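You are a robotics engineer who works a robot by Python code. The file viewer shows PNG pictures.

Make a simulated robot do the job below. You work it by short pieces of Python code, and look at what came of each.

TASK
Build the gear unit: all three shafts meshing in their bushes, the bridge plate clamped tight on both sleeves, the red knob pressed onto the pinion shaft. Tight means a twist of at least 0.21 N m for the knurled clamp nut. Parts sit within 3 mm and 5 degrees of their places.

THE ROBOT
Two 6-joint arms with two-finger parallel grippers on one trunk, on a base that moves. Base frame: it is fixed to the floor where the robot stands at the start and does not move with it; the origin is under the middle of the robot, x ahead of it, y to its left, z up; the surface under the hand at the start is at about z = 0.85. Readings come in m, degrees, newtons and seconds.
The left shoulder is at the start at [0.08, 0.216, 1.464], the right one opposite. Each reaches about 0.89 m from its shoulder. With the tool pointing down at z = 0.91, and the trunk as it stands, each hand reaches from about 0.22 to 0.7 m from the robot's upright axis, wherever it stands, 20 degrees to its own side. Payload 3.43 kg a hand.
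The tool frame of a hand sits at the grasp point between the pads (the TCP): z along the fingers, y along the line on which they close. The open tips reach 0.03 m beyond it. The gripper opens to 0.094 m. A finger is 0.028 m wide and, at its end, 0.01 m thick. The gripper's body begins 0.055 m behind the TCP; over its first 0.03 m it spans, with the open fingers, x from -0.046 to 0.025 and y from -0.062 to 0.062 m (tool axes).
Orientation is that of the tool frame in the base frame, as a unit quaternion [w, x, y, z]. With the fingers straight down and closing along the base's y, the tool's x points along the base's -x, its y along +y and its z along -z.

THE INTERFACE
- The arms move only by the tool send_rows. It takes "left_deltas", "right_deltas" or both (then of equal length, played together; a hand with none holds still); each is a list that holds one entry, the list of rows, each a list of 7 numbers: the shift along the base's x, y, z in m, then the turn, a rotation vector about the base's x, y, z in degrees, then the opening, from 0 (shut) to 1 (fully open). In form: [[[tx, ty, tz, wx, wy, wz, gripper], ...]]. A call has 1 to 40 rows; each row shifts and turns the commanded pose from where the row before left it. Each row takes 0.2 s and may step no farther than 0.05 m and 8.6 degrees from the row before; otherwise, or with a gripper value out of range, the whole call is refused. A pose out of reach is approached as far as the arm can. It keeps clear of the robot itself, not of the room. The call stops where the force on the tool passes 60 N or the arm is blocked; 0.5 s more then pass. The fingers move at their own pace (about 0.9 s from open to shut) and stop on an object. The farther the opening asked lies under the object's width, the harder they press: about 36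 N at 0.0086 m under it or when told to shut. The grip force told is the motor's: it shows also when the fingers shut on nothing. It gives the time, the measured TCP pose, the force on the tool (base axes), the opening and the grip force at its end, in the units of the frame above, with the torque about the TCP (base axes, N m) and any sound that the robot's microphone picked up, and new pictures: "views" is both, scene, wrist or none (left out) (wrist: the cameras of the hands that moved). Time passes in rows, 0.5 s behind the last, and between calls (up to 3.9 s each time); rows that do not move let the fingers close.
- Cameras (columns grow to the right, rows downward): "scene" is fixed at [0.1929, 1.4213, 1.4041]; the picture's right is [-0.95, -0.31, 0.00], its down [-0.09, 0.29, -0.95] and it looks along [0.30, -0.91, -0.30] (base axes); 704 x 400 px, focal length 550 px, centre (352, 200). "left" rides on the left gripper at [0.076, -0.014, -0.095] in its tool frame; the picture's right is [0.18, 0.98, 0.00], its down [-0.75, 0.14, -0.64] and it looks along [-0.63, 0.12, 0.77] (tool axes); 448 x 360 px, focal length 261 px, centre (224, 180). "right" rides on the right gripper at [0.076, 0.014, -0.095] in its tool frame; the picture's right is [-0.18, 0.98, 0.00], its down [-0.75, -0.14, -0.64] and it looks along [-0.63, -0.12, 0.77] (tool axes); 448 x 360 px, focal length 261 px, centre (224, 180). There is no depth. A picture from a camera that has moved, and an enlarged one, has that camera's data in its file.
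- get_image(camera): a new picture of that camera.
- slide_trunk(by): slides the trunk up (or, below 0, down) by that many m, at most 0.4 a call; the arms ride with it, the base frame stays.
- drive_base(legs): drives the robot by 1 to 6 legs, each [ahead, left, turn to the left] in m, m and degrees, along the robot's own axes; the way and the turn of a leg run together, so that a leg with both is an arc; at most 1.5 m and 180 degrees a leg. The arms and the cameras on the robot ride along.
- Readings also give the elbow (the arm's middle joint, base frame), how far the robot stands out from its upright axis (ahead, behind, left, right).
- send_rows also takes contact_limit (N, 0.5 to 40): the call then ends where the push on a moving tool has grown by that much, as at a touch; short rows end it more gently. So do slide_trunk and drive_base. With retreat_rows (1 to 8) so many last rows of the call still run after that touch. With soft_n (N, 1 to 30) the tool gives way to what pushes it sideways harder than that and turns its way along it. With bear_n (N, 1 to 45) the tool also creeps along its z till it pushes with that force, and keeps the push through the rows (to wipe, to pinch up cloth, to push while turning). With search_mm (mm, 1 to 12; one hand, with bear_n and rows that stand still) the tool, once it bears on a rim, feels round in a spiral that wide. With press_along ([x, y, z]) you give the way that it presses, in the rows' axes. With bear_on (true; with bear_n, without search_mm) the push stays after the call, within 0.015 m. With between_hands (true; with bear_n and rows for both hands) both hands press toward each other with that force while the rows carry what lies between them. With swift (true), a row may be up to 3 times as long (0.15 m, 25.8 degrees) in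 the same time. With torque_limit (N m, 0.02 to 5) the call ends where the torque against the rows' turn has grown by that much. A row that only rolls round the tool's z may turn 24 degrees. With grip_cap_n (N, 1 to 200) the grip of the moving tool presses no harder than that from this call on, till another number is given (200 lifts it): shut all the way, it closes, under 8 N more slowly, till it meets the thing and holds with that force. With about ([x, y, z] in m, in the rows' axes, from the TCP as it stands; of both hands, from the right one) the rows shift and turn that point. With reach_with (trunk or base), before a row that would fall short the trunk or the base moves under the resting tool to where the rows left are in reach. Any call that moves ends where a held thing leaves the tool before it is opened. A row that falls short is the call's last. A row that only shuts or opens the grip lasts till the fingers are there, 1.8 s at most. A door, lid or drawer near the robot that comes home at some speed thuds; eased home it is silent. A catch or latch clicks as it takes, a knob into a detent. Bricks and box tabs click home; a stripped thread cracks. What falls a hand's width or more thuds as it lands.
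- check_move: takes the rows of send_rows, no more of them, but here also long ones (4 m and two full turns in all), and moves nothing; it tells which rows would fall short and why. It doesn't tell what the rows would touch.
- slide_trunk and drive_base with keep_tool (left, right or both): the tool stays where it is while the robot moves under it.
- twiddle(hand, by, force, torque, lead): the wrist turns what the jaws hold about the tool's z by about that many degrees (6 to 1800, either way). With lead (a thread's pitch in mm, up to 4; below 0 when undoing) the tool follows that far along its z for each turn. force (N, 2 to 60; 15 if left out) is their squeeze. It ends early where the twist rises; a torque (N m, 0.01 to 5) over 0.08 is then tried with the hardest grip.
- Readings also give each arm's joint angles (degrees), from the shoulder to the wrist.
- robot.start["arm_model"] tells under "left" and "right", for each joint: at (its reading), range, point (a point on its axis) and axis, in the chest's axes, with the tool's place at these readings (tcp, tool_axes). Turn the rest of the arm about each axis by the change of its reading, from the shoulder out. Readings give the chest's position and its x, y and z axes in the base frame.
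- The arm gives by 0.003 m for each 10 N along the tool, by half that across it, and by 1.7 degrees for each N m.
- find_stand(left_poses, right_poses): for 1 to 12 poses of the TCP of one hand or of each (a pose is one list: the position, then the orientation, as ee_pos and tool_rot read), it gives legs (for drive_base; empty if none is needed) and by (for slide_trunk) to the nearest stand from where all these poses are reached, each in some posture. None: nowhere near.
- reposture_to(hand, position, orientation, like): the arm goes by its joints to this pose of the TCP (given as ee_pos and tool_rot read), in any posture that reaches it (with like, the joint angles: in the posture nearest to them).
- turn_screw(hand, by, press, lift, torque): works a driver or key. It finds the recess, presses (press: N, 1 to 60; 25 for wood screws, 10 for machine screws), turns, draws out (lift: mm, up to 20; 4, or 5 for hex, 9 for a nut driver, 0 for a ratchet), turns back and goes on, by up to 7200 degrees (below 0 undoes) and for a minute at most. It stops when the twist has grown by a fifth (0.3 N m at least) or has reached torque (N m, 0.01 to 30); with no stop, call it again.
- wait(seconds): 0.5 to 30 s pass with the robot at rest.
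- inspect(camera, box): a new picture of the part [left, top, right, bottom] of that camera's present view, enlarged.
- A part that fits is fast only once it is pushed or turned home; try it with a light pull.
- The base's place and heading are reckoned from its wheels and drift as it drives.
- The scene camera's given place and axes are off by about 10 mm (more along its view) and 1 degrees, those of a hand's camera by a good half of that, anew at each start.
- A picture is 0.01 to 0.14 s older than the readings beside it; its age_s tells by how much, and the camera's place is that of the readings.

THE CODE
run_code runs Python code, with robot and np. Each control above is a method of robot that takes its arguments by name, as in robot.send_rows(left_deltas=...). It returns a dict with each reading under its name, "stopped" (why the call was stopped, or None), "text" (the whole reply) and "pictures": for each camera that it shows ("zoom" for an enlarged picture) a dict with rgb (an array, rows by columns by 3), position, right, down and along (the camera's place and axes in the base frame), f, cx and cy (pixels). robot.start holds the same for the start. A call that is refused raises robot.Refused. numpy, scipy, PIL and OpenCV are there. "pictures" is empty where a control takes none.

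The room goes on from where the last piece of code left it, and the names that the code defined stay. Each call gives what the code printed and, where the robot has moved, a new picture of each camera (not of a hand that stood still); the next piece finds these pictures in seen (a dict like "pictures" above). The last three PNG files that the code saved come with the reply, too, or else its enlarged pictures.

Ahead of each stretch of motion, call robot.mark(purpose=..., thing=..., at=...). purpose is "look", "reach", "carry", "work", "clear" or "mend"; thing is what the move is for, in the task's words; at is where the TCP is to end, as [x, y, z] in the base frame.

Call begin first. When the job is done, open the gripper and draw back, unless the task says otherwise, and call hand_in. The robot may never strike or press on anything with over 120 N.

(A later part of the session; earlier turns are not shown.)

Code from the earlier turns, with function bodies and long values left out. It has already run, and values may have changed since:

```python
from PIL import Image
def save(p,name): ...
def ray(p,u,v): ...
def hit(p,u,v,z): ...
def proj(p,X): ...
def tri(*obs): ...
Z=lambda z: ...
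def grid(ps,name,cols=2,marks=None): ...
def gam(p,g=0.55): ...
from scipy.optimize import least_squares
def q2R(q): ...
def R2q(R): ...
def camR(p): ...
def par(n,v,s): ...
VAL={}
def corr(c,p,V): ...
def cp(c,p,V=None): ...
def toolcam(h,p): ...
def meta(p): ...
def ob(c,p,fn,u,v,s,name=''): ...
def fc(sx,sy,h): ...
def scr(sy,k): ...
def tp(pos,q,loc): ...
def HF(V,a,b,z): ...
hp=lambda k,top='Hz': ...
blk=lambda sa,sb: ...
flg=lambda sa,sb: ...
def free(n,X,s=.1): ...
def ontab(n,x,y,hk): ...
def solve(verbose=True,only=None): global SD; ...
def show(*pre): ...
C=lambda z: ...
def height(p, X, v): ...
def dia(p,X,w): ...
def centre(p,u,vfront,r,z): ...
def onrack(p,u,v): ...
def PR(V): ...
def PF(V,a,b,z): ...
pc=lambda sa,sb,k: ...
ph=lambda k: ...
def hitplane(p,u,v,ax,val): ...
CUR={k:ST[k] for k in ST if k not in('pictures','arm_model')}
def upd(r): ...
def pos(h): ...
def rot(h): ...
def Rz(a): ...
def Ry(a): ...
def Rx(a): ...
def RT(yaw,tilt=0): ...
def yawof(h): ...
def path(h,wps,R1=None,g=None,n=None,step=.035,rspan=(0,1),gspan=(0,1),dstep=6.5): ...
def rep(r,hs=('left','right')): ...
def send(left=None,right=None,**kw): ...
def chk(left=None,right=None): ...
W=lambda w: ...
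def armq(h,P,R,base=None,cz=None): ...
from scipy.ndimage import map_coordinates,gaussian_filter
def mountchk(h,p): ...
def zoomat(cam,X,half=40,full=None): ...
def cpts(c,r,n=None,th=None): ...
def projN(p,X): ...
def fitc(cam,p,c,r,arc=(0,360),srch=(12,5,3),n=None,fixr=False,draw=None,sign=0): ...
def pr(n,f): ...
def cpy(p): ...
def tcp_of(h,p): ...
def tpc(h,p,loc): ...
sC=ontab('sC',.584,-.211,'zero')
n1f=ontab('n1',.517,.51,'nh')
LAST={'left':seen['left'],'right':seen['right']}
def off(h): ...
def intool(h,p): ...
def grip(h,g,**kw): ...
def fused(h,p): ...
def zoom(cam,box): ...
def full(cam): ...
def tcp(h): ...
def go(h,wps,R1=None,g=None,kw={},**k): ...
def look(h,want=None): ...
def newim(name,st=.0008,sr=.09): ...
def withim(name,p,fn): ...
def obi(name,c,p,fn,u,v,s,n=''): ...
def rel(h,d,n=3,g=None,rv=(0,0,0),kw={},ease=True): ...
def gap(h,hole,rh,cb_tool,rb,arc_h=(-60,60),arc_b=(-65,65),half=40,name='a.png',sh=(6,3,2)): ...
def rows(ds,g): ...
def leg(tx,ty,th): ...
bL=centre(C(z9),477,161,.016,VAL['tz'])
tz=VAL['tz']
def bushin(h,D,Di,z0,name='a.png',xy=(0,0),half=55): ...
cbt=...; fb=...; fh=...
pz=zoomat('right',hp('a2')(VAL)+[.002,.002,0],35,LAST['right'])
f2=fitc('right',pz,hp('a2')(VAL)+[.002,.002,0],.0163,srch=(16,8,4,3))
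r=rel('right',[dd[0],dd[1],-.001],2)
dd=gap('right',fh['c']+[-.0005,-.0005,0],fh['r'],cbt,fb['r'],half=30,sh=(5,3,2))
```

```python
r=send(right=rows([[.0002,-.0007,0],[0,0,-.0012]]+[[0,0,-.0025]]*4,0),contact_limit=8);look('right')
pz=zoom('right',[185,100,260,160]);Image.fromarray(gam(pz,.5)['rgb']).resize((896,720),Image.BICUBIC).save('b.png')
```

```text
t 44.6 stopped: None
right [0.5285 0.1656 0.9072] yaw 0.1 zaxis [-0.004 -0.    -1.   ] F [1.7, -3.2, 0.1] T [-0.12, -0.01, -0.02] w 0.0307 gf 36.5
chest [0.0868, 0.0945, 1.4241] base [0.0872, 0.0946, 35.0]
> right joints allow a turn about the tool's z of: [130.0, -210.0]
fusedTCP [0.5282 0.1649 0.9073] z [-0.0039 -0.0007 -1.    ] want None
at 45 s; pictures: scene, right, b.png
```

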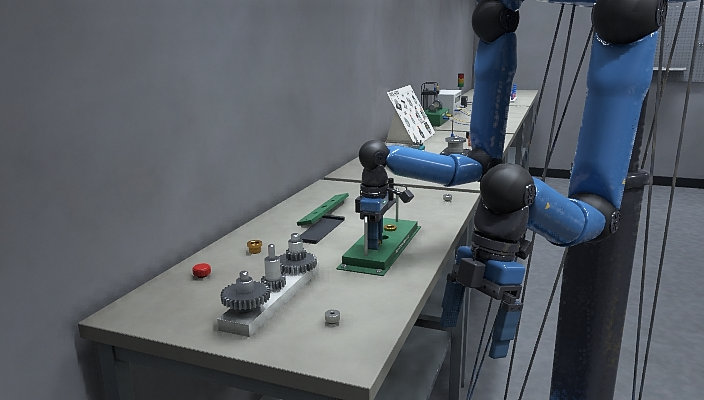

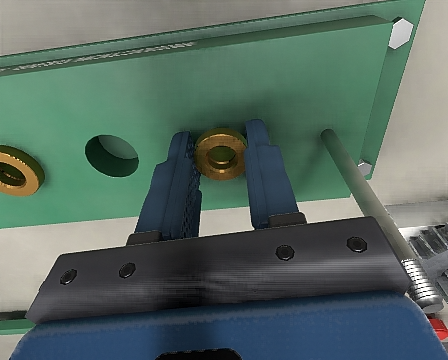

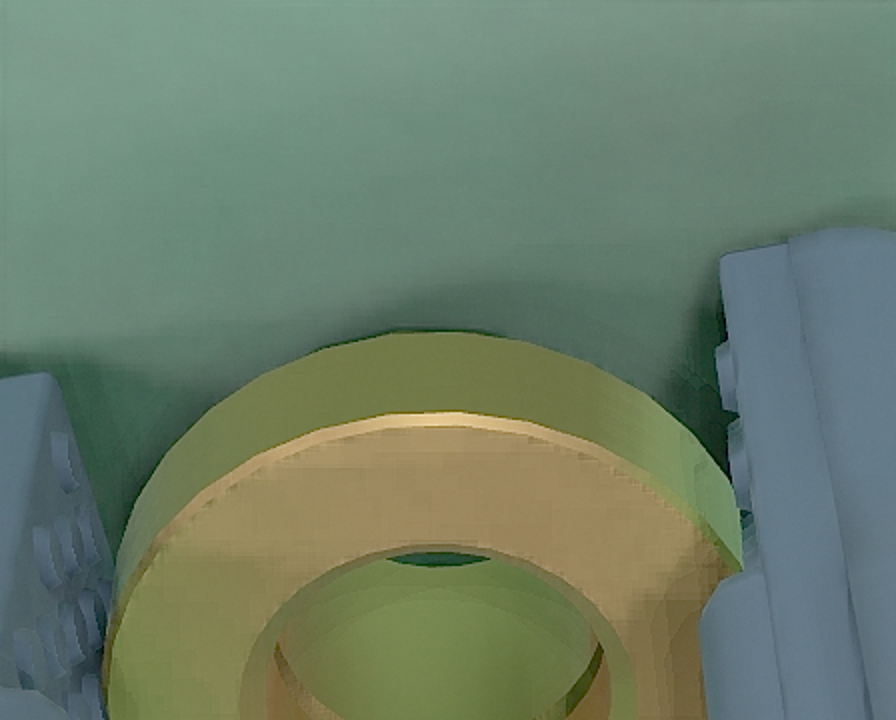

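```python
robot.mark(purpose='clear',thing='small bush',at=[.529,.165,.907])
r=grip('right',W(.058));look('right')
b=bushin('right',.031,.01875,.0245,'b.png')
if b[2]>.023:
    robot.mark(purpose='reach',thing='large bush',at=[.84,.223,.894])
    r=go('right',[[.532,.165,.932],[.58,.168,.952],[.826,.217,.975]],RT(15),rspan=(.3,1),step=.04)
    r=upd(robot.slide_trunk(by=-.085,keep_tool='right'));rep(r,['right']);look('right')
    c0=np.array([bL[0]+.002,bL[1]+.002,tz+.0255]);p=zoomat('right',c0,40,LAST['right']);im=cpy(p)
    fS=fitc('right',p,c0,.0195,draw=im,arc=(80,280),srch=(20,10,5,3));pr('L outer',fS)
    fSi=fitc('right',p,fS['c'],.0124,draw=im,srch=(5,3,2));pr('L inner',fSi);Image.fromarray(im).save('a.png')
```

```text
t 45.3 stopped: None
right [0.5277 0.1658 0.9071] yaw 0.1 zaxis [-0.004 -0.    -1.   ] F [0.3, -0.5, 0.7] T [0.0, -0.02, -0.02] w 0.0577 gf 0.1
chest [0.0865, 0.0944, 1.4231] base [0.0871, 0.0947, 35.0]
> right joints allow a turn about the tool's z of: [130.0, -210.0]
fusedTCP [0.5283 0.1665 0.9073] z [-0.0035 -0.001  -1.    ] want None
in tool [-0.0013 -0.0017  0.0232] world [0.5294 0.1648 0.8841] res 0.24
t 48.1 stopped: None
right [0.8257 0.2161 0.9739] yaw 14.6 zaxis [-0.0017 -0.0022 -1.    ] F [-0.1, -0.8, 0.3] T [0.03, 0.01, 0.02] w 0.0577 gf 0.1
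chest [0.0867, 0.0942, 1.4231] base [0.0871, 0.0946, 35.0]
> right joints allow a turn about the tool's z of: [160.0, -180.0]
fusedTCP [0.8265 0.2158 0.9732] z [-0.0026 -0.0016 -1.    ] want [0.826 0.217 0.975]
t 49.9 stopped: None
right [0.8267 0.2181 0.9742] yaw 14.6 zaxis [-0.0017 -0.0022 -1.    ] F [0.5, -0.1, -0.3] T [-0.01, 0.04, 0.02] w 0.0577 gf 0.0
chest [0.0867, 0.0945, 1.3396] base [0.0872, 0.0946, 35.0]
fusedTCP [0.827 0.218 0.974] z [-0.0013 -0.0017 -1.    ] want None
L outer [0.8379 0.2228 0.8761] D 39.32 res 0.30
L inner [0.8379 0.2229 0.8761] D 24.68 res 0.01
at 50 s; pictures: scene, right, left, b.png, a.png
```

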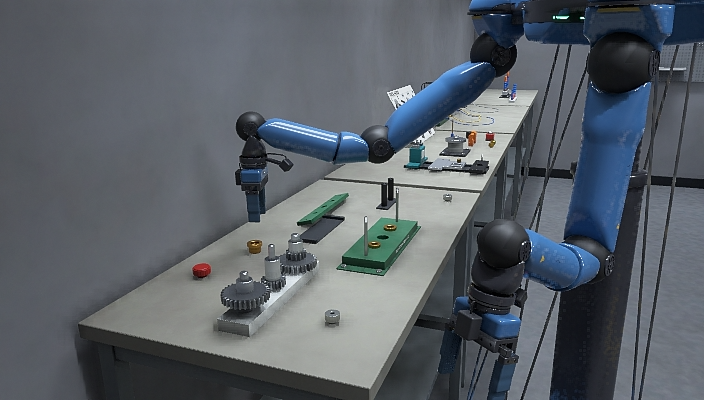

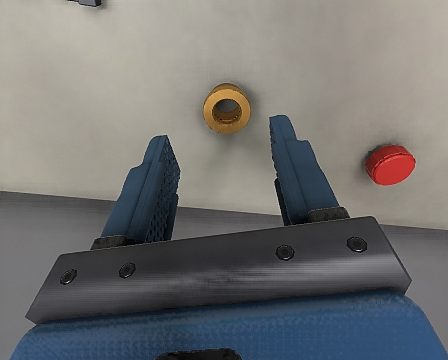

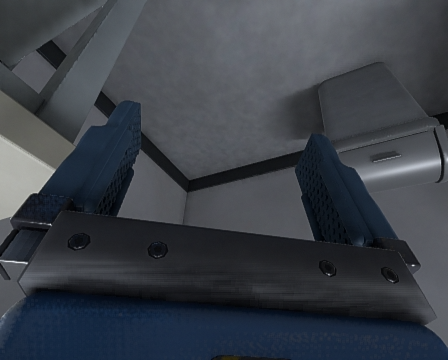

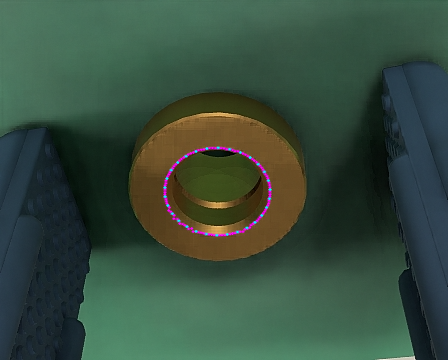

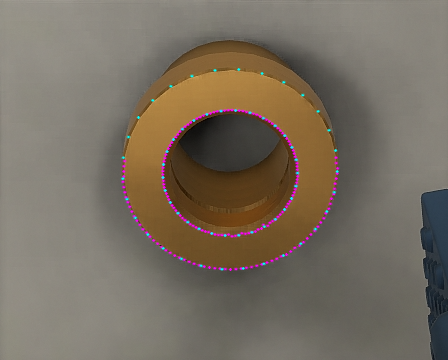

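```python
pk=zoom('right',[350,130,435,198]);save(pk,'k.png')
B=fSi['c'];DL=.0247
r=go('right',[[B[0],B[1],.922],[B[0],B[1],.8935]],RT(15),n=6)
b=bushin('right',.0393,DL,.018)
if abs(b[0])<.003 and abs(b[1])<.003 and .014<b[2]<.0195:
    r=grip('right',0);look('right');b=bushin('right',.0393,DL,.018,'b.png')
```

```text
t 51.5 stopped: None
right [0.8381 0.2199 0.8937] yaw 15.1 zaxis [ 0.0057  0.0028 -1.    ] F [-0.7, 0.2, 0.5] T [-0.01, -0.02, -0.02] w 0.0577 gf 0.0
chest [0.0867, 0.0944, 1.3396] base [0.0872, 0.0946, 35.0]
> right joints allow a turn about the tool's z of: [160.0, -180.0]
fusedTCP [0.8384 0.221  0.8933] z [ 0.0062  0.0027 -1.    ] want [0.8379 0.2229 0.8935]
in tool [0.0006 0.001  0.0178] world [0.8376 0.2219 0.8755] res 0.03
t 52.7 stopped: None
right [0.8374 0.2204 0.8939] yaw 15.2 zaxis [ 0.0032  0.0065 -1.    ] F [-0.1, -0.6, 0.1] T [0.0, 0.02, 0.02] w 0.0392 gf 35.6
chest [0.0864, 0.0944, 1.3396] base [0.0871, 0.0946, 35.0]
> right joints allow a turn about the tool's z of: [160.0, -180.0]
fusedTCP [0.8377 0.221  0.8937] z [ 0.0031  0.0072 -1.    ] want None
in tool [-0.0001  0.      0.0179] world [0.8378 0.2212 0.8757] res 0.01
at 53 s; pictures: scene, right, k.png, a.png, b.png
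```

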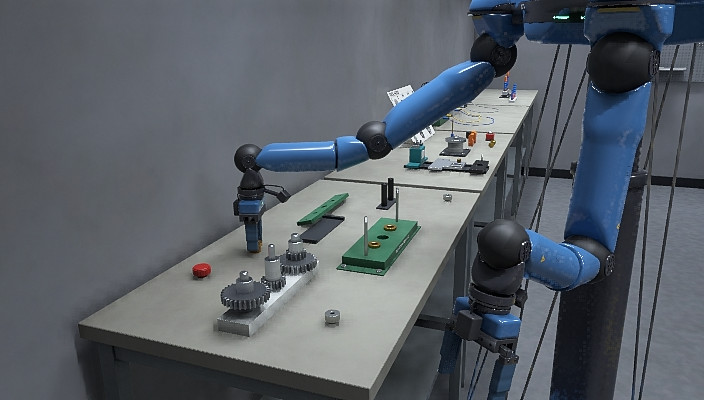

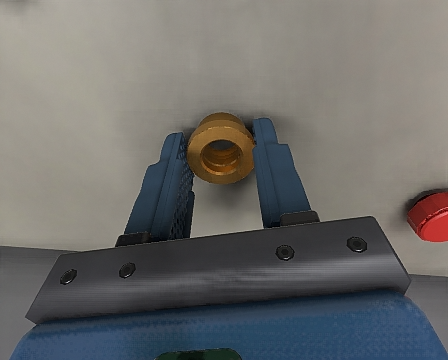

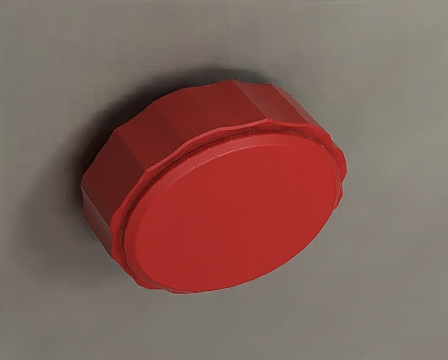

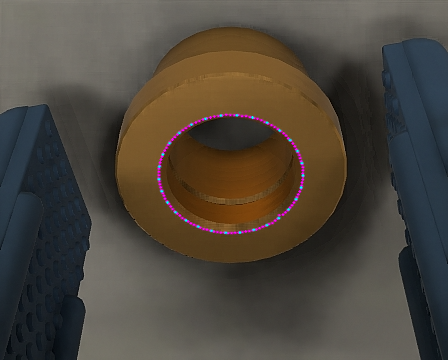

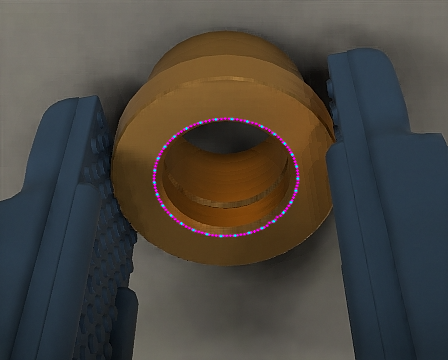

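```python
robot.mark(purpose='carry',thing='large bush',at=[.525,.096,.906])
r=upd(robot.slide_trunk(by=.115));rep(r,['right']);look('right')
if CUR['right_width']>.03:
    h2=f2['c']
    r=go('right',[[.62,.125,.96],[h2[0]+.012,h2[1]+.003,.94]],RT(15),step=.038)
    b1=bushin('right',.0393,DL,.018,'b.png')
    p=zoomat('right',h2,45,LAST['right']);im=cpy(p)
    fh=fitc('right',p,h2,.0163,draw=im,arc=(-100,100),srch=(20,10,5,3));pr('h2',fh)
    P,Rt=tcp('right');cb=P+Rt@(b1+[0,0,.0245]);pz=zoomat('right',cb,40,LAST['right']);im2=cpy(pz)
    fb=fitc('right',pz,cb,.0158,draw=im2,arc=(-60,60),srch=(6,4,3));pr('bottom',fb);cbt=Rt.T@(fb['c']-P);print(cbt)
    grid([{'rgb':im},{'rgb':im2}],'a.png')
```

```text
t 54.7 stopped: None
right [0.838  0.2213 1.0078] yaw 15.2 zaxis [ 0.0012  0.0062 -1.    ] F [0.2, 0.1, -0.9] T [0.0, 0.03, -0.02] w 0.0392 gf 35.6
chest [0.0873, 0.0943, 1.4519] base [0.0871, 0.0946, 35.0]
fusedTCP [0.8379 0.2211 1.0078] z [ 0.0017  0.0066 -1.    ] want None
t 57.3 stopped: None
right [0.538  0.1    0.9403] yaw 15.1 zaxis [ 0.0042 -0.0015 -1.    ] F [-0.5, -0.2, -2.2] T [-0.01, -0.04, -0.01] w 0.0392 gf 36.2
chest [0.0864, 0.0939, 1.4527] base [0.0871, 0.0946, 35.0]
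> right joints allow a turn about the tool's z of: [160.0, -180.0]
fusedTCP [0.5376 0.0999 0.9409] z [ 0.0022 -0.0009 -1.    ] want [0.5374 0.0993 0.94  ]
in tool [-0.0002  0.      0.018 ] world [0.5378 0.1    0.9228] res 0.25
h2 [0.5253 0.0972 0.8754] D 32.55 res 0.25
bottom [0.5377 0.0998 0.8983] D 31.71 res 0.03
[-0.     -0.0001  0.0425]
at 57 s; pictures: scene, right, left, b.png, a.png
```

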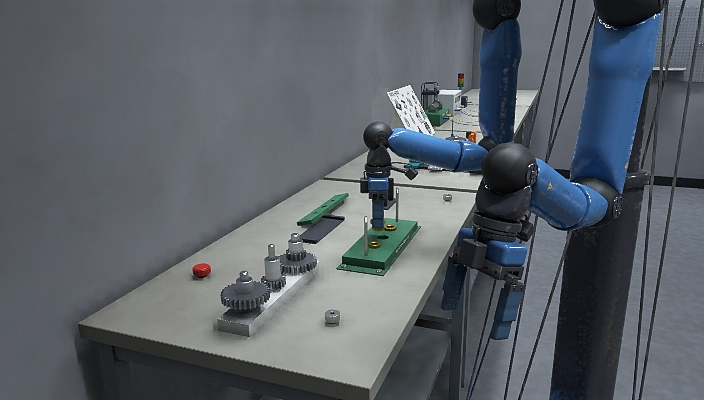

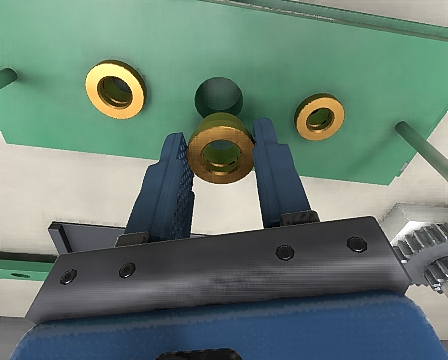

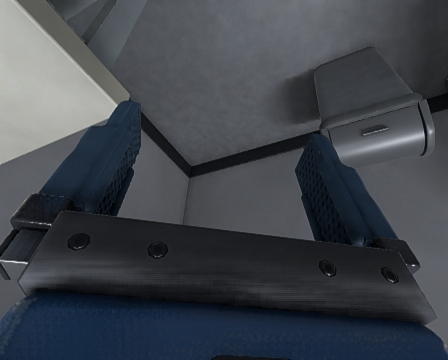

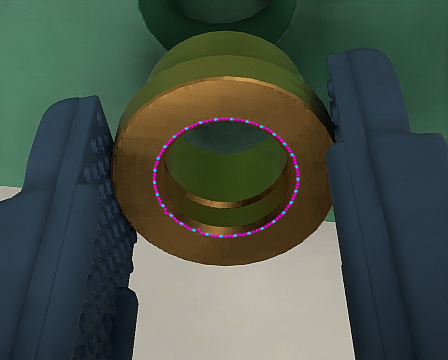

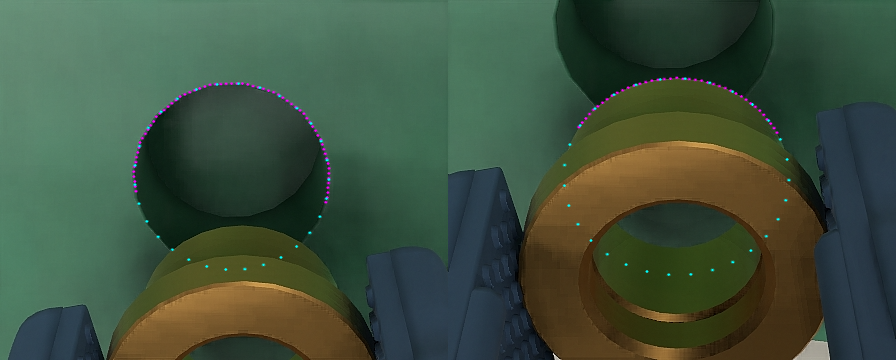

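```python
for nm,key,Di,o in(('M','a3',.02173,[.002,.003,.007]),('S','a1',.0188,[.002,.002,.007])):
    X=hp(key)(VAL)+o;pz=zoomat('right',X,40,LAST['right']);f=fitc('right',pz,X,Di/2+.0065,arc=(80,280),srch=(16,8,4));f=fitc('right',pz,f['c'],Di/2,srch=(4,3,2));pr(nm,f)
r=rel('right',fh['c']-fb['c']+[0,0,.0022],5)
dd=gap('right',fh['c'],fh['r'],cbt,fb['r'],half=35,sh=(7,4,2),arc_h=(-55,55),arc_b=(-55,55))
```

```text
M [0.5219 0.0316 0.8824] D 21.79 res 0.02
S [0.5304 0.1664 0.8824] D 18.89 res 0.01
t 58.7 stopped: None
right [0.5248 0.0965 0.9187] yaw 15.1 zaxis [ 0.0022 -0.0017 -1.    ] F [-0.3, 0.8, -1.7] T [-0.02, -0.02, -0.01] w 0.0392 gf 35.8
chest [0.0868, 0.0942, 1.4527] base [0.0871, 0.0946, 35.0]
> right joints allow a turn about the tool's z of: [150.0, -180.0]
fusedTCP [0.5247 0.0967 0.9189] z [ 0.001  -0.0025 -1.    ] want None
hole [0.5256 0.0964 0.8754] D 32.55 res 0.26
part [0.5246 0.0963 0.8764] D 31.71 res 0.35
delta [ 0.001   0.0001 -0.001 ]
at 59 s; pictures: scene, right, a.png
```

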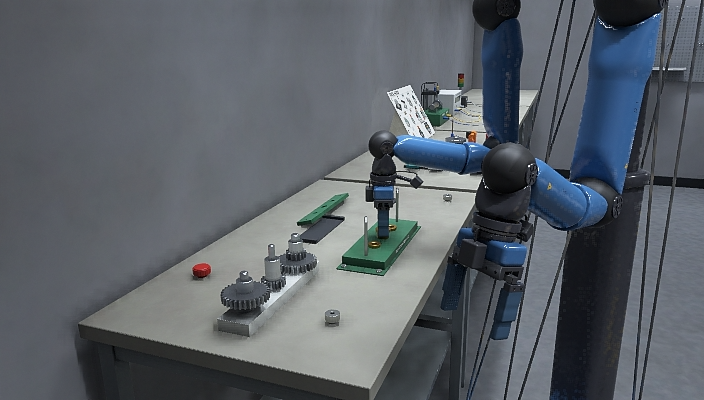

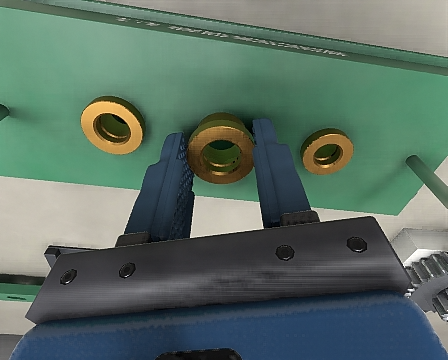

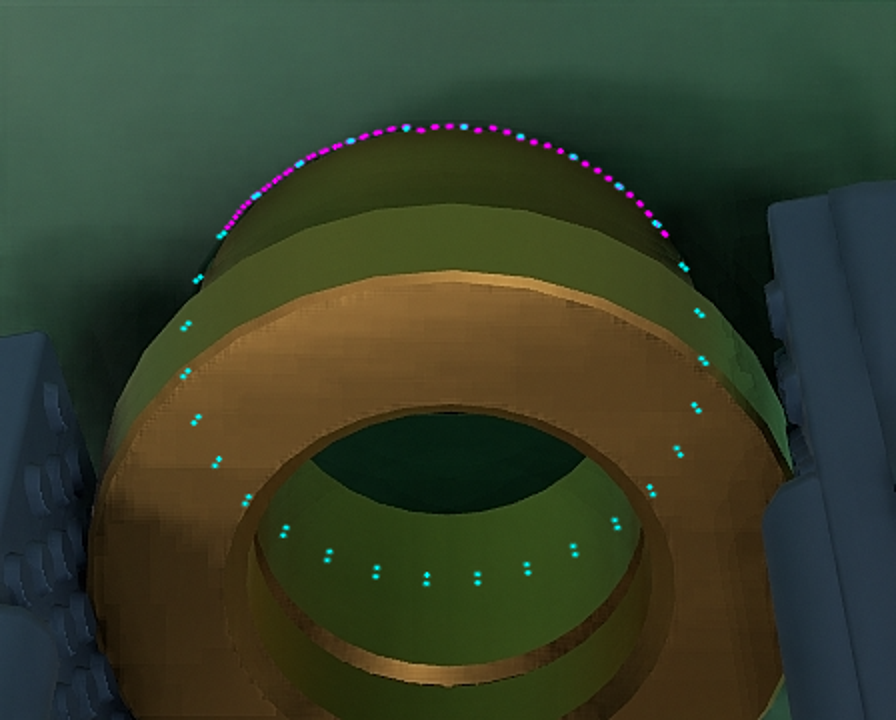

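```python
def bushtop(h,X,Di,half=40):
    pz=zoomat(h,X,half,LAST[h]);f=fitc(h,pz,X,Di/2+.0065,arc=(80,280),srch=(16,8,4));return fitc(h,pz,f['c'],Di/2,srch=(4,3,2))
M0=np.array([.5219,.0316,.8824]);S0_=np.array([.5304,.1664,.8824])
fm=bushtop('right',M0,.0218);fs_=bushtop('right',S0_,.0189);pr('M',fm);pr('S',fs_)
sh=(fm['c']-M0+fs_['c']-S0_)/2;P,Rt=tcp('right');d=fh['c']+sh-(P+Rt@cbt);print(sh,d)
d=(d+dd)/2
r=send(right=rows([[d[0],d[1],0],[0,0,-.0012]]+[[0,0,-.0027]]*4,0),contact_limit=8);look('right')
pz=zoom('right',[185,100,260,160]);Image.fromarray(gam(pz,.5)['rgb']).resize((896,720),Image.BICUBIC).save('b.png')
```

```text
M [0.5224 0.0308 0.8824] D 21.89 res 0.22
S [0.531  0.1661 0.8824] D 18.96 res 0.12
[ 0.0005 -0.0005  0.    ] [ 0.0011  0.0001 -0.001 ]
t 60.4 stopped: None
right [0.5249 0.0961 0.908 ] yaw 15.2 zaxis [ 0.0005 -0.004  -1.    ] F [-0.4, 0.1, -0.8] T [0.0, 0.02, -0.02] w 0.0392 gf 36.2
chest [0.0868, 0.0941, 1.4527] base [0.0871, 0.0946, 35.0]
> right joints allow a turn about the tool's z of: [150.0, -180.0]
fusedTCP [0.525  0.0966 0.9078] z [-0.0003 -0.0035 -1.    ] want None
at 60 s; pictures: scene, right, b.png
```

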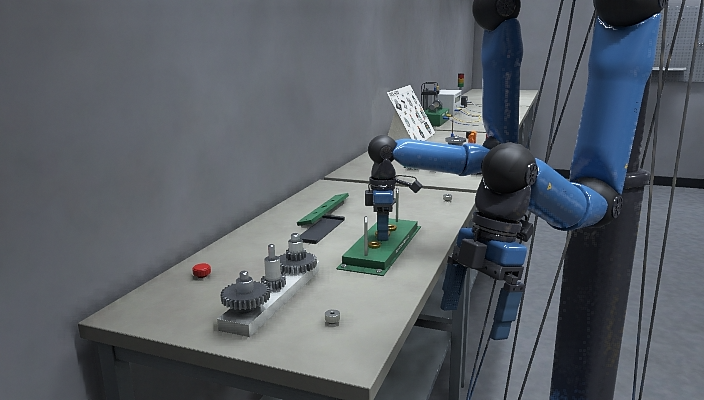

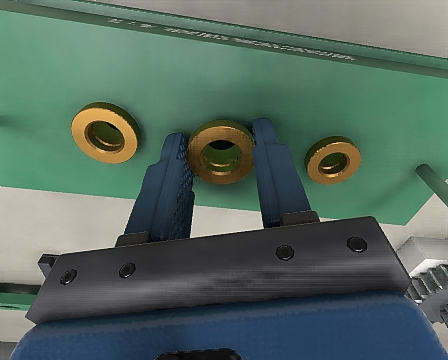

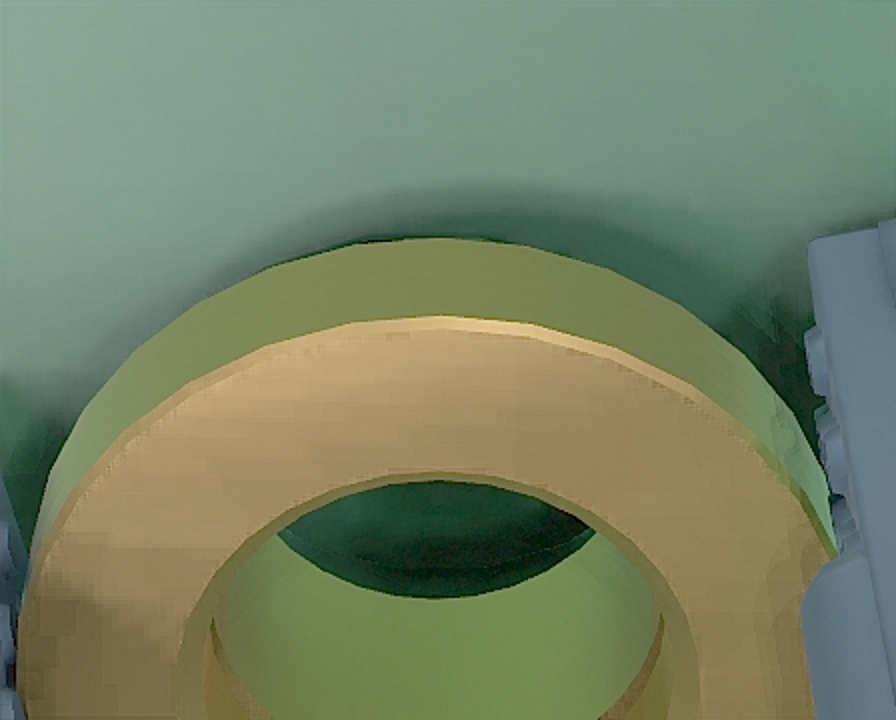

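```python
robot.mark(purpose='clear',thing='large bush',at=[.66,.02,.99])
r=grip('right',W(.054));look('right')
b=bushin('right',.0393,DL,.0255,'b.png')
if b[2]>.023:
    r=go('right',[[.527,.096,.935],[.58,.085,.968],[.66,.02,.99]],RT(15),step=.04)
    C_=(.082,.12,10);print(leg(*C_))
    robot.mark(purpose='reach',thing='compound shaft',at=[.67,.336,.95])
    r=upd(robot.drive_base(legs=[leg(*C_)]));rep(r);look('right');look('left')
```

```text
t 61.2 stopped: None
right [0.5251 0.0962 0.9081] yaw 15.2 zaxis [ 0.0025 -0.0037 -1.    ] F [0.6, 0.0, -0.1] T [-0.02, 0.02, 0.01] w 0.0541 gf 0.1
chest [0.0867, 0.0943, 1.4527] base [0.0872, 0.0946, 35.0]
> right joints allow a turn about the tool's z of: [150.0, -180.0]
fusedTCP [0.5252 0.0967 0.9079] z [ 0.001  -0.0033 -1.    ] want None
in tool [ 0.0005 -0.0005  0.0242] world [0.5248 0.096  0.8837] res 0.16
t 63.2 stopped: None
right [0.6604 0.0185 0.9902] yaw 14.6 zaxis [-0.0022  0.0017 -1.    ] F [-0.5, -0.1, 0.2] T [0.01, 0.0, 0.0] w 0.0541 gf 0.0
chest [0.0866, 0.0942, 1.4527] base [0.0872, 0.0946, 35.0]
> right joints allow a turn about the tool's z of: [170.0, -160.0]
fusedTCP [0.661  0.0181 0.9895] z [-0.0032  0.0018 -1.    ] want [0.66 0.02 0.99]
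[0.0049552005156686205, 0.0256595608688425, -25.0]
t 64.9 stopped: None
left [0.4548 0.5814 1.0105] yaw 25.3 zaxis [ 0.2164  0.1054 -0.9706] F [-0.8, -0.8, 0.0] T [0.0, 0.03, -0.01] w 0.094 gf 0.0
right [ 0.5724 -0.1866  0.99  ] yaw -9.9 zaxis [-0.0018  0.0022 -1.    ] F [0.6, 0.8, -0.6] T [0.01, 0.01, 0.02] w 0.0541 gf 0.0
chest [0.0801, 0.1198, 1.453] base [0.0837, 0.1226, 10.2]
fusedTCP [ 0.5719 -0.1872  0.9897] z [-0.0018  0.0013 -1.    ] want None
fusedTCP [0.4544 0.5816 1.01  ] z [ 0.2164  0.1054 -0.9706] want None
at 65 s; pictures: scene, right, left, b.png
```

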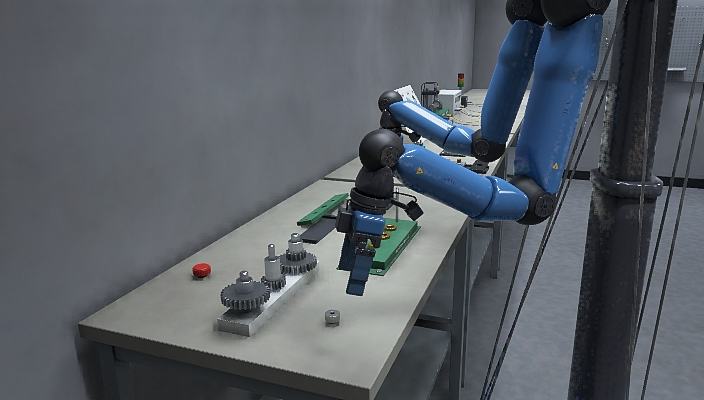

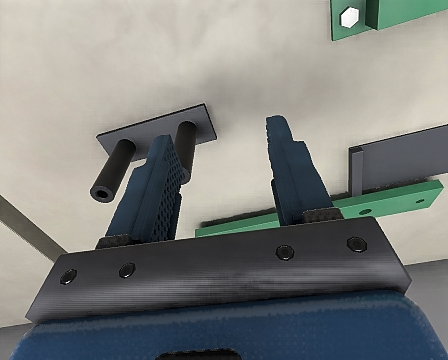

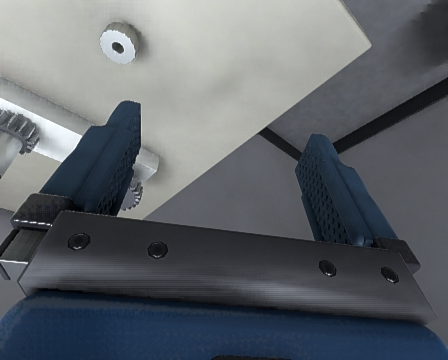

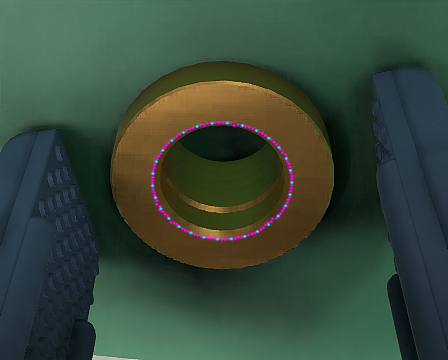

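```python
q=cp('right',LAST['right']);ql=cp('left',LAST['left'])
for n,qq,fn,u,v in [('flange',q,flg(-1,1),332,41.5),('sC',q,sC,204.5,103),('a1',q,ph('a1'),421,201),('a2',q,ph('a2'),366,211),('n1',ql,n1f,118,48)]:
    X=fn(VAL);print(n,proj(qq,X),hit(qq,u,v,X[2])-X)
pA=zoom('right',[320,0,448,102]);pB=zoom('right',[80,90,230,210]);pC=zoom('left',[85,15,155,71]);pD=zoom('right',[330,120,448,230])
grid([pA,gam(pB,.7),pC,pD],'a.png')
r=go('left',[[.668,.337,1.012]],RT(0),W(.056),step=.038)
```

```text
flange [331.8612  39.682 ] [ 0.0014 -0.      0.    ]
sC [203.9224 102.6983] [0.0005 0.0004 0.    ]
a1 [365.6336 211.0673] [0.0053 0.0635 0.    ]
a2 [309.5535 222.0037] [0.0043 0.0695 0.    ]
n1 [117.1682  43.0578] [0.0038 0.0019 0.    ]
t 67.8 stopped: None
left [0.6665 0.335  1.0121] yaw -0.0 zaxis [ 0.  0. -1.] F [1.6, -0.2, 0.3] T [0.0, -0.01, 0.0] w 0.0608 gf 0.1
chest [0.0819, 0.1194, 1.4522] base [0.0837, 0.1226, 10.3]
> left joints allow a turn about the tool's z of: [170.0, -170.0]
fusedTCP [0.6661 0.3353 1.0122] z [-0.0012 -0.0004 -1.    ] want [0.668 0.337 1.012]
at 68 s; pictures: scene, left, a.png
```

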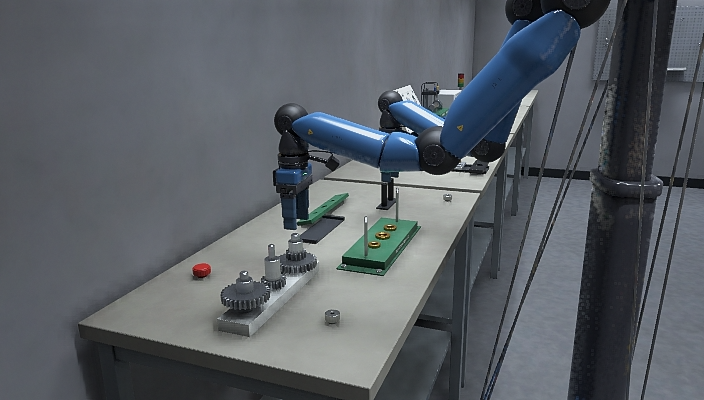

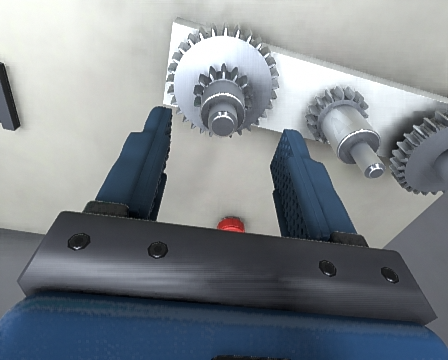

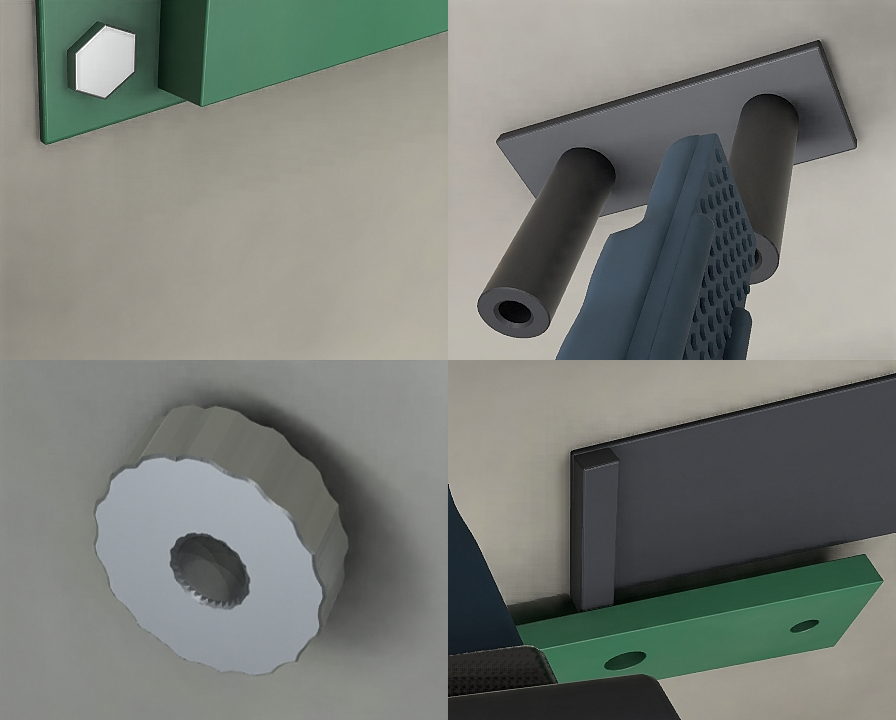

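```python
pa=zoom('left',[150,18,300,148]);pb=zoom('left',[185,70,265,140]);pc_=zoom('left',[290,78,420,188]);pd=zoom('left',[360,100,448,200])
grid([pa,pb,pc_,pd],'a.png')
for nm,X in (('comp top',[.6684,.335,.9565]),('comp collar',[.6684,.335,.9405]),('pin top',[.6755,.445,.9715])): print(nm,proj(cp('left',pb if 'comp' in nm else pc_),X))
```

```text
comp top [217.9558 268.3321]
comp collar [217.9052 211.823 ]
pin top [305.384  299.3076]
at 68 s; pictures: a.png
```

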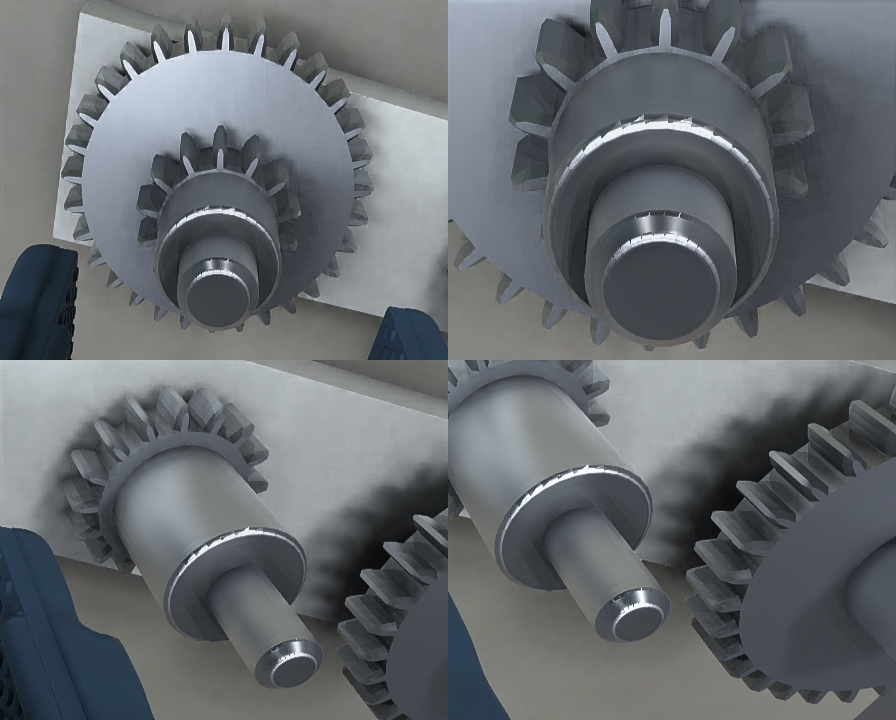

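```python
qa,qb=cp('left',pa),cp('left',pb);ia,ib=cpy(pa),cpy(pb)
ft=fitc('left',pb,hit(qb,212,288,tz+.106),.0072,srch=(5,3,2),draw=ib,arc=(60,300));pr('top flat',ft)
fg=fitc('left',pa,hit(qa,219,176,tz+.045),.0405,srch=(8,4,2),draw=ia,arc=(-130,130));pr('gear root',fg)
fcx=fitc('left',pb,[*ft['c'][:2],tz+.089],.0162,srch=(8,4,2),draw=ib,arc=[(60,130),(230,300)]);pr('collar',fcx)
fp=fitc('left',pc_,hit(cp('left',pc_),293,311,tz+.121),.0043,srch=(4,3,2),arc=(60,300));pr('pin top',fp)
def ring(cam,p,c,r,th):
    q=cp(cam,p);U=projN(q,cpts(c,r,None,th));g=p['rgb'].astype(float).mean(2)
    return map_coordinates(g,[U[:,1]-.5,U[:,0]-.5],order=1,cval=np.nan)
def phase(cam,p,c,rs,arc,Ns):
    th=np.arange(arc[0],arc[1],.25);v=np.nanmean([ring(cam,p,c,r,th) for r in rs],0);v=v-gaussian_filter(np.nan_to_num(v,nan=np.nanmean(v)),40);v=np.nan_to_num(v)*np.hanning(len(v))**.5
    out=[]
    for N in Ns:
        z=np.sum(v*np.exp(1j*N*np.radians(th)));out.append((N,round(abs(z)/len(th),1),round(np.degrees(np.angle(z))/N%(360/N),1)))
    return out
print(phase('left',pa,fg['c'],[fg['r']+.001,fg['r']+.002],(100,260),range(26,35)))
print(phase('left',pb,[*ft['c'][:2],tz+.066],[.0185,.0195],(120,240),range(12,18)))
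grid([{'rgb':ia},{'rgb':ib}],'a.png')
```

```text
top flat [0.6717 0.3349 0.9566] D 14.63 res 0.16
gear root [0.6639 0.3339 0.8956] D 79.98 res 0.78
collar [0.6722 0.335  0.9396] D 30.71 res 0.17
pin top [0.6791 0.4447 0.9716] D 8.37 res 0.03
[(26, np.float64(1.4), np.float64(10.9)), (27, np.float64(1.1), np.float64(5.8)), (28, np.float64(1.1), np.float64(0.1)), (29, np.float64(0.4), np.float64(4.3)), (30, np.float64(1.5), np.float64(7.5)), (31, np.float64(2.5), np.float64(1.2)), (32, np.float64(2.3), np.float64(6.6)), (33, np.float64(1.2), np.float64(0.6)), (34, np.float64(0.3), np.float64(3.3))]
[(12, np.float64(5.3), np.float64(9.4)), (13, np.float64(7.2), np.float64(23.0)), (14, np.float64(8.1), np.float64(8.8)), (15, np.float64(7.6), np.float64(20.6)), (16, np.float64(5.9), np.float64(8.4)), (17, np.float64(3.6), np.float64(18.9))]
at 68 s; pictures: a.png
```

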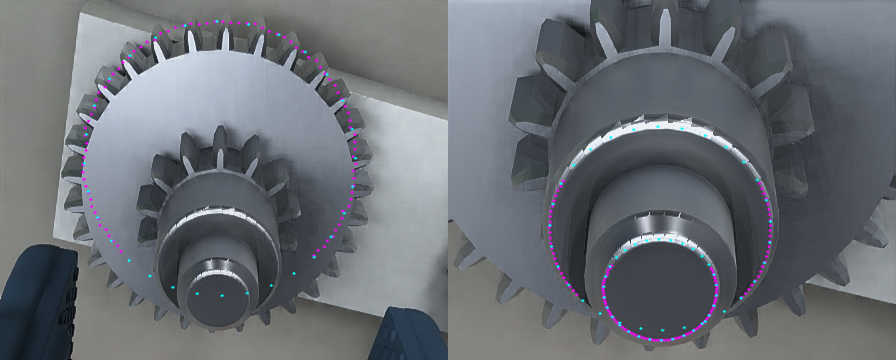

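```python
def rimfit(cam,p,pts,z):
    q=cp(cam,p);X=np.array([hit(q,u,v,z)[:2] for u,v in pts])
    s=least_squares(lambda a:np.linalg.norm(X-a[:2],axis=1)-a[2],[*X.mean(0),.03]);return np.array([*s.x[:2],z]),s.x[2]
c_,r_=rimfit('left',pa,[(210,50),(82,170),(355,185),(105,250),(325,258),(130,76),(310,86)],tz+.045);print(c_,r_)
ia=cpy(pa);fg=fitc('left',pa,c_,r_,srch=(3,2),draw=ia,arc=(-130,130));pr('gear root',fg)
def topview(cam,p,c,R=.055,n=500):
    q=cp(cam,p);s=np.linspace(R,-R,n);X,Y=np.meshgrid(s,s,indexing='ij')
    U=projN(q,np.c_[c[0]+X.ravel(),c[1]+Y.ravel(),np.full(n*n,c[2])])
    return np.stack([map_coordinates(p['rgb'][...,k].astype(float),[U[:,1]-.5,U[:,0]-.5],order=1).reshape(n,n) for k in range(3)],-1).astype(np.uint8)
print(phase('left',pa,fg['c'],[fg['r']+.001,fg['r']+.002],(90,270),range(26,33)))
grid([{'rgb':ia},{'rgb':topview('left',pa,fg['c'])}],'a.png')
```

```text
[0.6702 0.3344 0.8956] 0.040343780934977785
gear root [0.6717 0.3348 0.8956] D 82.37 res 0.25
[(26, np.float64(0.7), np.float64(4.4)), (27, np.float64(1.9), np.float64(0.8)), (28, np.float64(5.6), np.float64(7.8)), (29, np.float64(9.0), np.float64(1.7)), (30, np.float64(9.7), np.float64(7.9)), (31, np.float64(7.4), np.float64(2.2)), (32, np.float64(3.9), np.float64(8.3))]
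at 68 s; pictures: a.png
```

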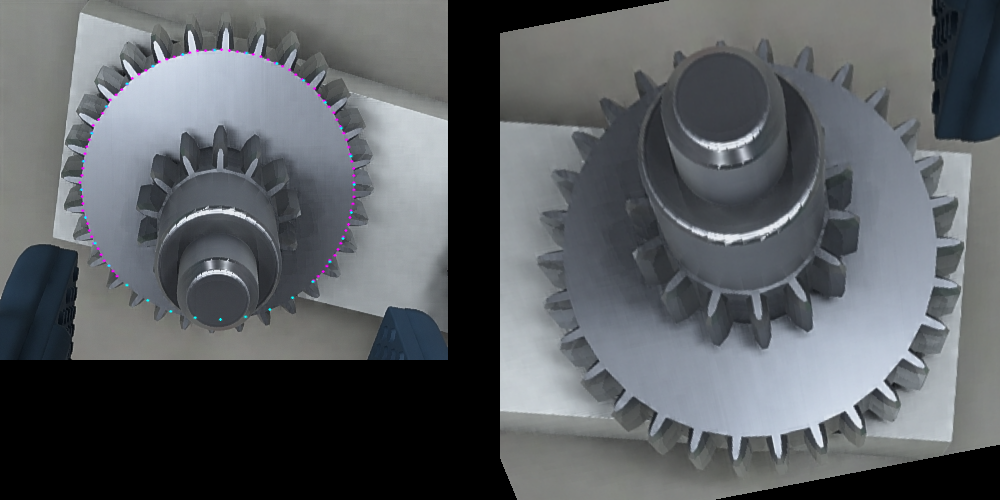

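```python
def shaftin(h,Dt,z0,name='a.png',xy=(0,0),half=45):
    P,Rt=tcp(h);c0=P+Rt@np.array([xy[0],xy[1],z0]);p=zoomat(h,c0,half,LAST[h]);im=cpy(p)
    f=fitc(h,p,c0,Dt/2,srch=(10,5,3),arc=(70,290),fixr=True);f=fitc(h,p,f['c'],Dt/2,srch=(3,2),arc=(50,310),draw=im)
    Image.fromarray(im).save(name);print('top in tool',Rt.T@(f['c']-P),'world',f['c'],'D %.2f res %.2f'%(f['r']*2000,f['res']));return f
B=ft['c']
r=go('left',[[B[0],B[1],.985],[B[0],B[1],.9505]],RT(0),n=5)
P,Rt=tcp('left');f=shaftin('left',.01463,P[2]-B[2])
```

```text
t 69.2 stopped: None
left [0.6747 0.3369 0.9501] yaw -0.0 zaxis [ 0.  0. -1.] F [0.5, 0.3, 0.5] T [0.03, -0.01, -0.02] w 0.0561 gf 0.0
chest [0.0822, 0.1194, 1.4522] base [0.0838, 0.1225, 10.3]
> left joints allow a turn about the tool's z of: [170.0, -170.0]
fusedTCP [0.6747 0.3361 0.9499] z [-0.0003 -0.0001 -1.    ] want [0.6717 0.3349 0.9505]
top in tool [ 0.0023 -0.0009 -0.0066] world [0.6724 0.3352 0.9566] D 14.92 res 0.35
at 69 s; pictures: scene, left, a.png
```

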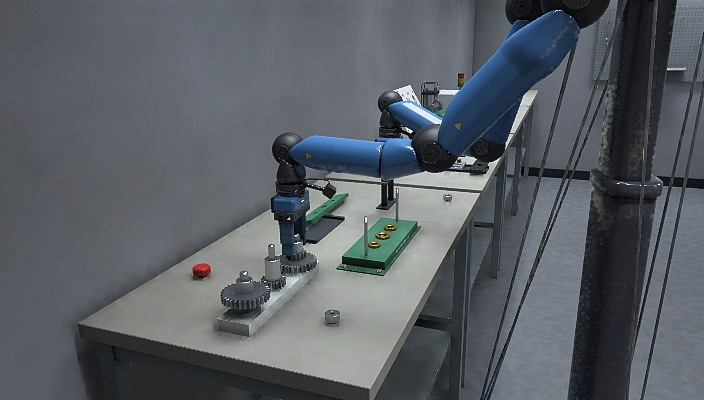

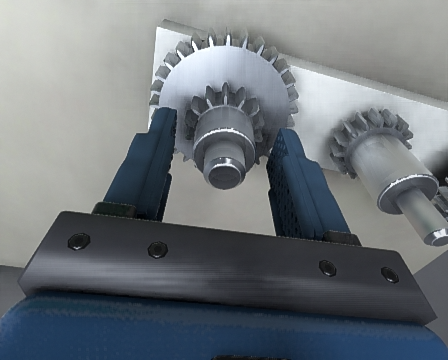

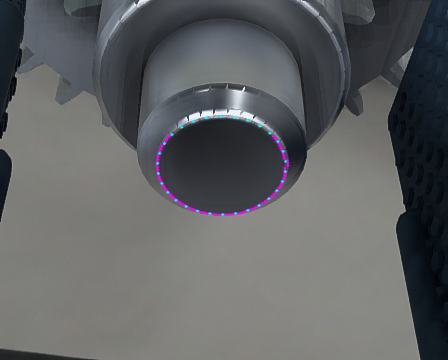

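```python
r=send(left=rows([[-.0018,-.0008,0]],W(.045))+rows([[0,0,0]],0));look('left')
P,Rt=tcp('left');f=shaftin('left',.0148,P[2]-B[2],'b.png')
if .027<CUR['left_width']<.035:
    robot.mark(purpose='carry',thing='compound shaft',at=[.524,.095,.957])
    r=rel('left',[0,0,.04],5)
    s=zoom('scene',[255,205,345,285]);save(s,'s.png')
    f2_=shaftin('left',.0148,P[2]-B[2],'a.png')
```

```text
t 70.7 stopped: None
left [0.673  0.3354 0.9495] yaw -0.0 zaxis [-0.002  0.    -1.   ] F [0.1, -0.1, -0.2] T [0.0, -0.05, -0.01] w 0.0322 gf 36.5
chest [0.0823, 0.1194, 1.4522] base [0.0837, 0.1225, 10.3]
> left joints allow a turn about the tool's z of: [170.0, -170.0]
fusedTCP [0.6727 0.3352 0.9495] z [-0.0018 -0.0002 -1.    ] want None
top in tool [ 0.0007  0.0002 -0.007 ] world [0.672  0.3354 0.9566] D 15.09 res 0.24
t 72.8 stopped: None
left [0.6733 0.3361 0.9892] yaw -0.0 zaxis [-0.002  0.    -1.   ] F [0.2, -0.4, -12.3] T [0.0, -0.02, -0.01] w 0.0322 gf 36.4
chest [0.0839, 0.1199, 1.4532] base [0.0838, 0.1225, 10.3]
> left joints allow a turn about the tool's z of: [170.0, -170.0]
fusedTCP [0.6726 0.336  0.9903] z [-0.0021 -0.0002 -1.    ] want None
top in tool [ 0.0007  0.0002 -0.007 ] world [0.6719 0.3363 0.9973] D 15.14 res 0.25
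at 73 s; pictures: scene, left, b.png, s.png, a.png
```

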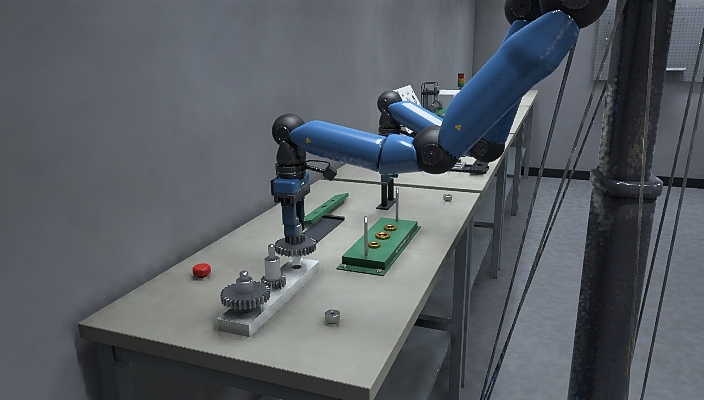

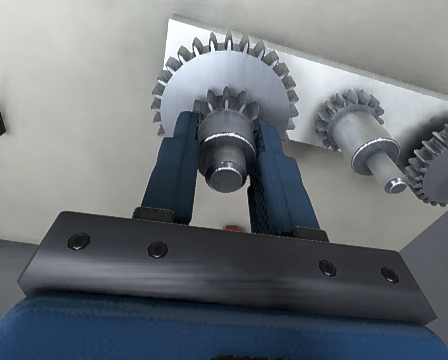

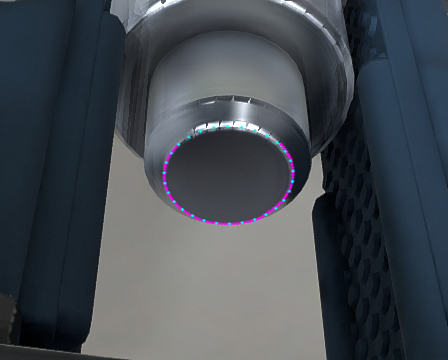

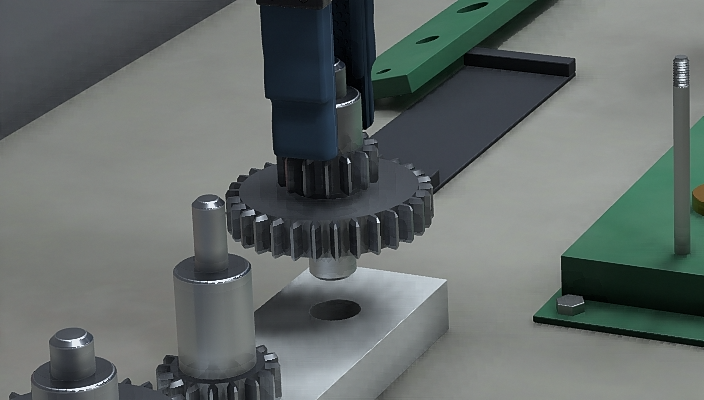

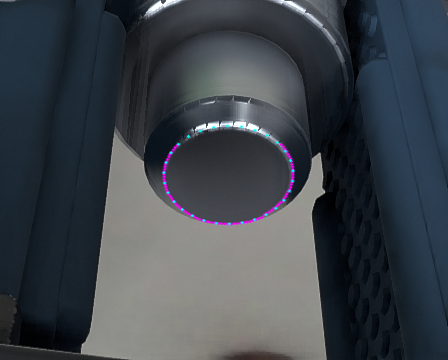

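```python
cs_=cp('scene',s);P,Rt=tcp('left')
X=onrack(cs_,335,310);print('hole',X);print('bottom front',height(cs_,[X[0]-.003,X[1]+.0075,0],281))
r=go('left',[[.645,.22,.993],[.592,.097,.993]],RT(0),step=.03)
```

```text
hole [0.6685 0.3362 0.8758]
bottom front 0.8939396928317771
t 75.6 stopped: None
left [0.593  0.095  0.9956] yaw -0.0 zaxis [-0.002  0.    -1.   ] F [-0.7, 0.6, -13.3] T [-0.01, -0.04, -0.03] w 0.0322 gf 36.2
chest [0.0834, 0.1197, 1.4528] base [0.0838, 0.1225, 10.3]
> left joints allow a turn about the tool's z of: [200.0, -140.0]
fusedTCP [0.5927 0.0949 0.9949] z [-0.0021 -0.0004 -1.    ] want [0.592 0.097 0.993]
at 76 s; pictures: scene, left
```

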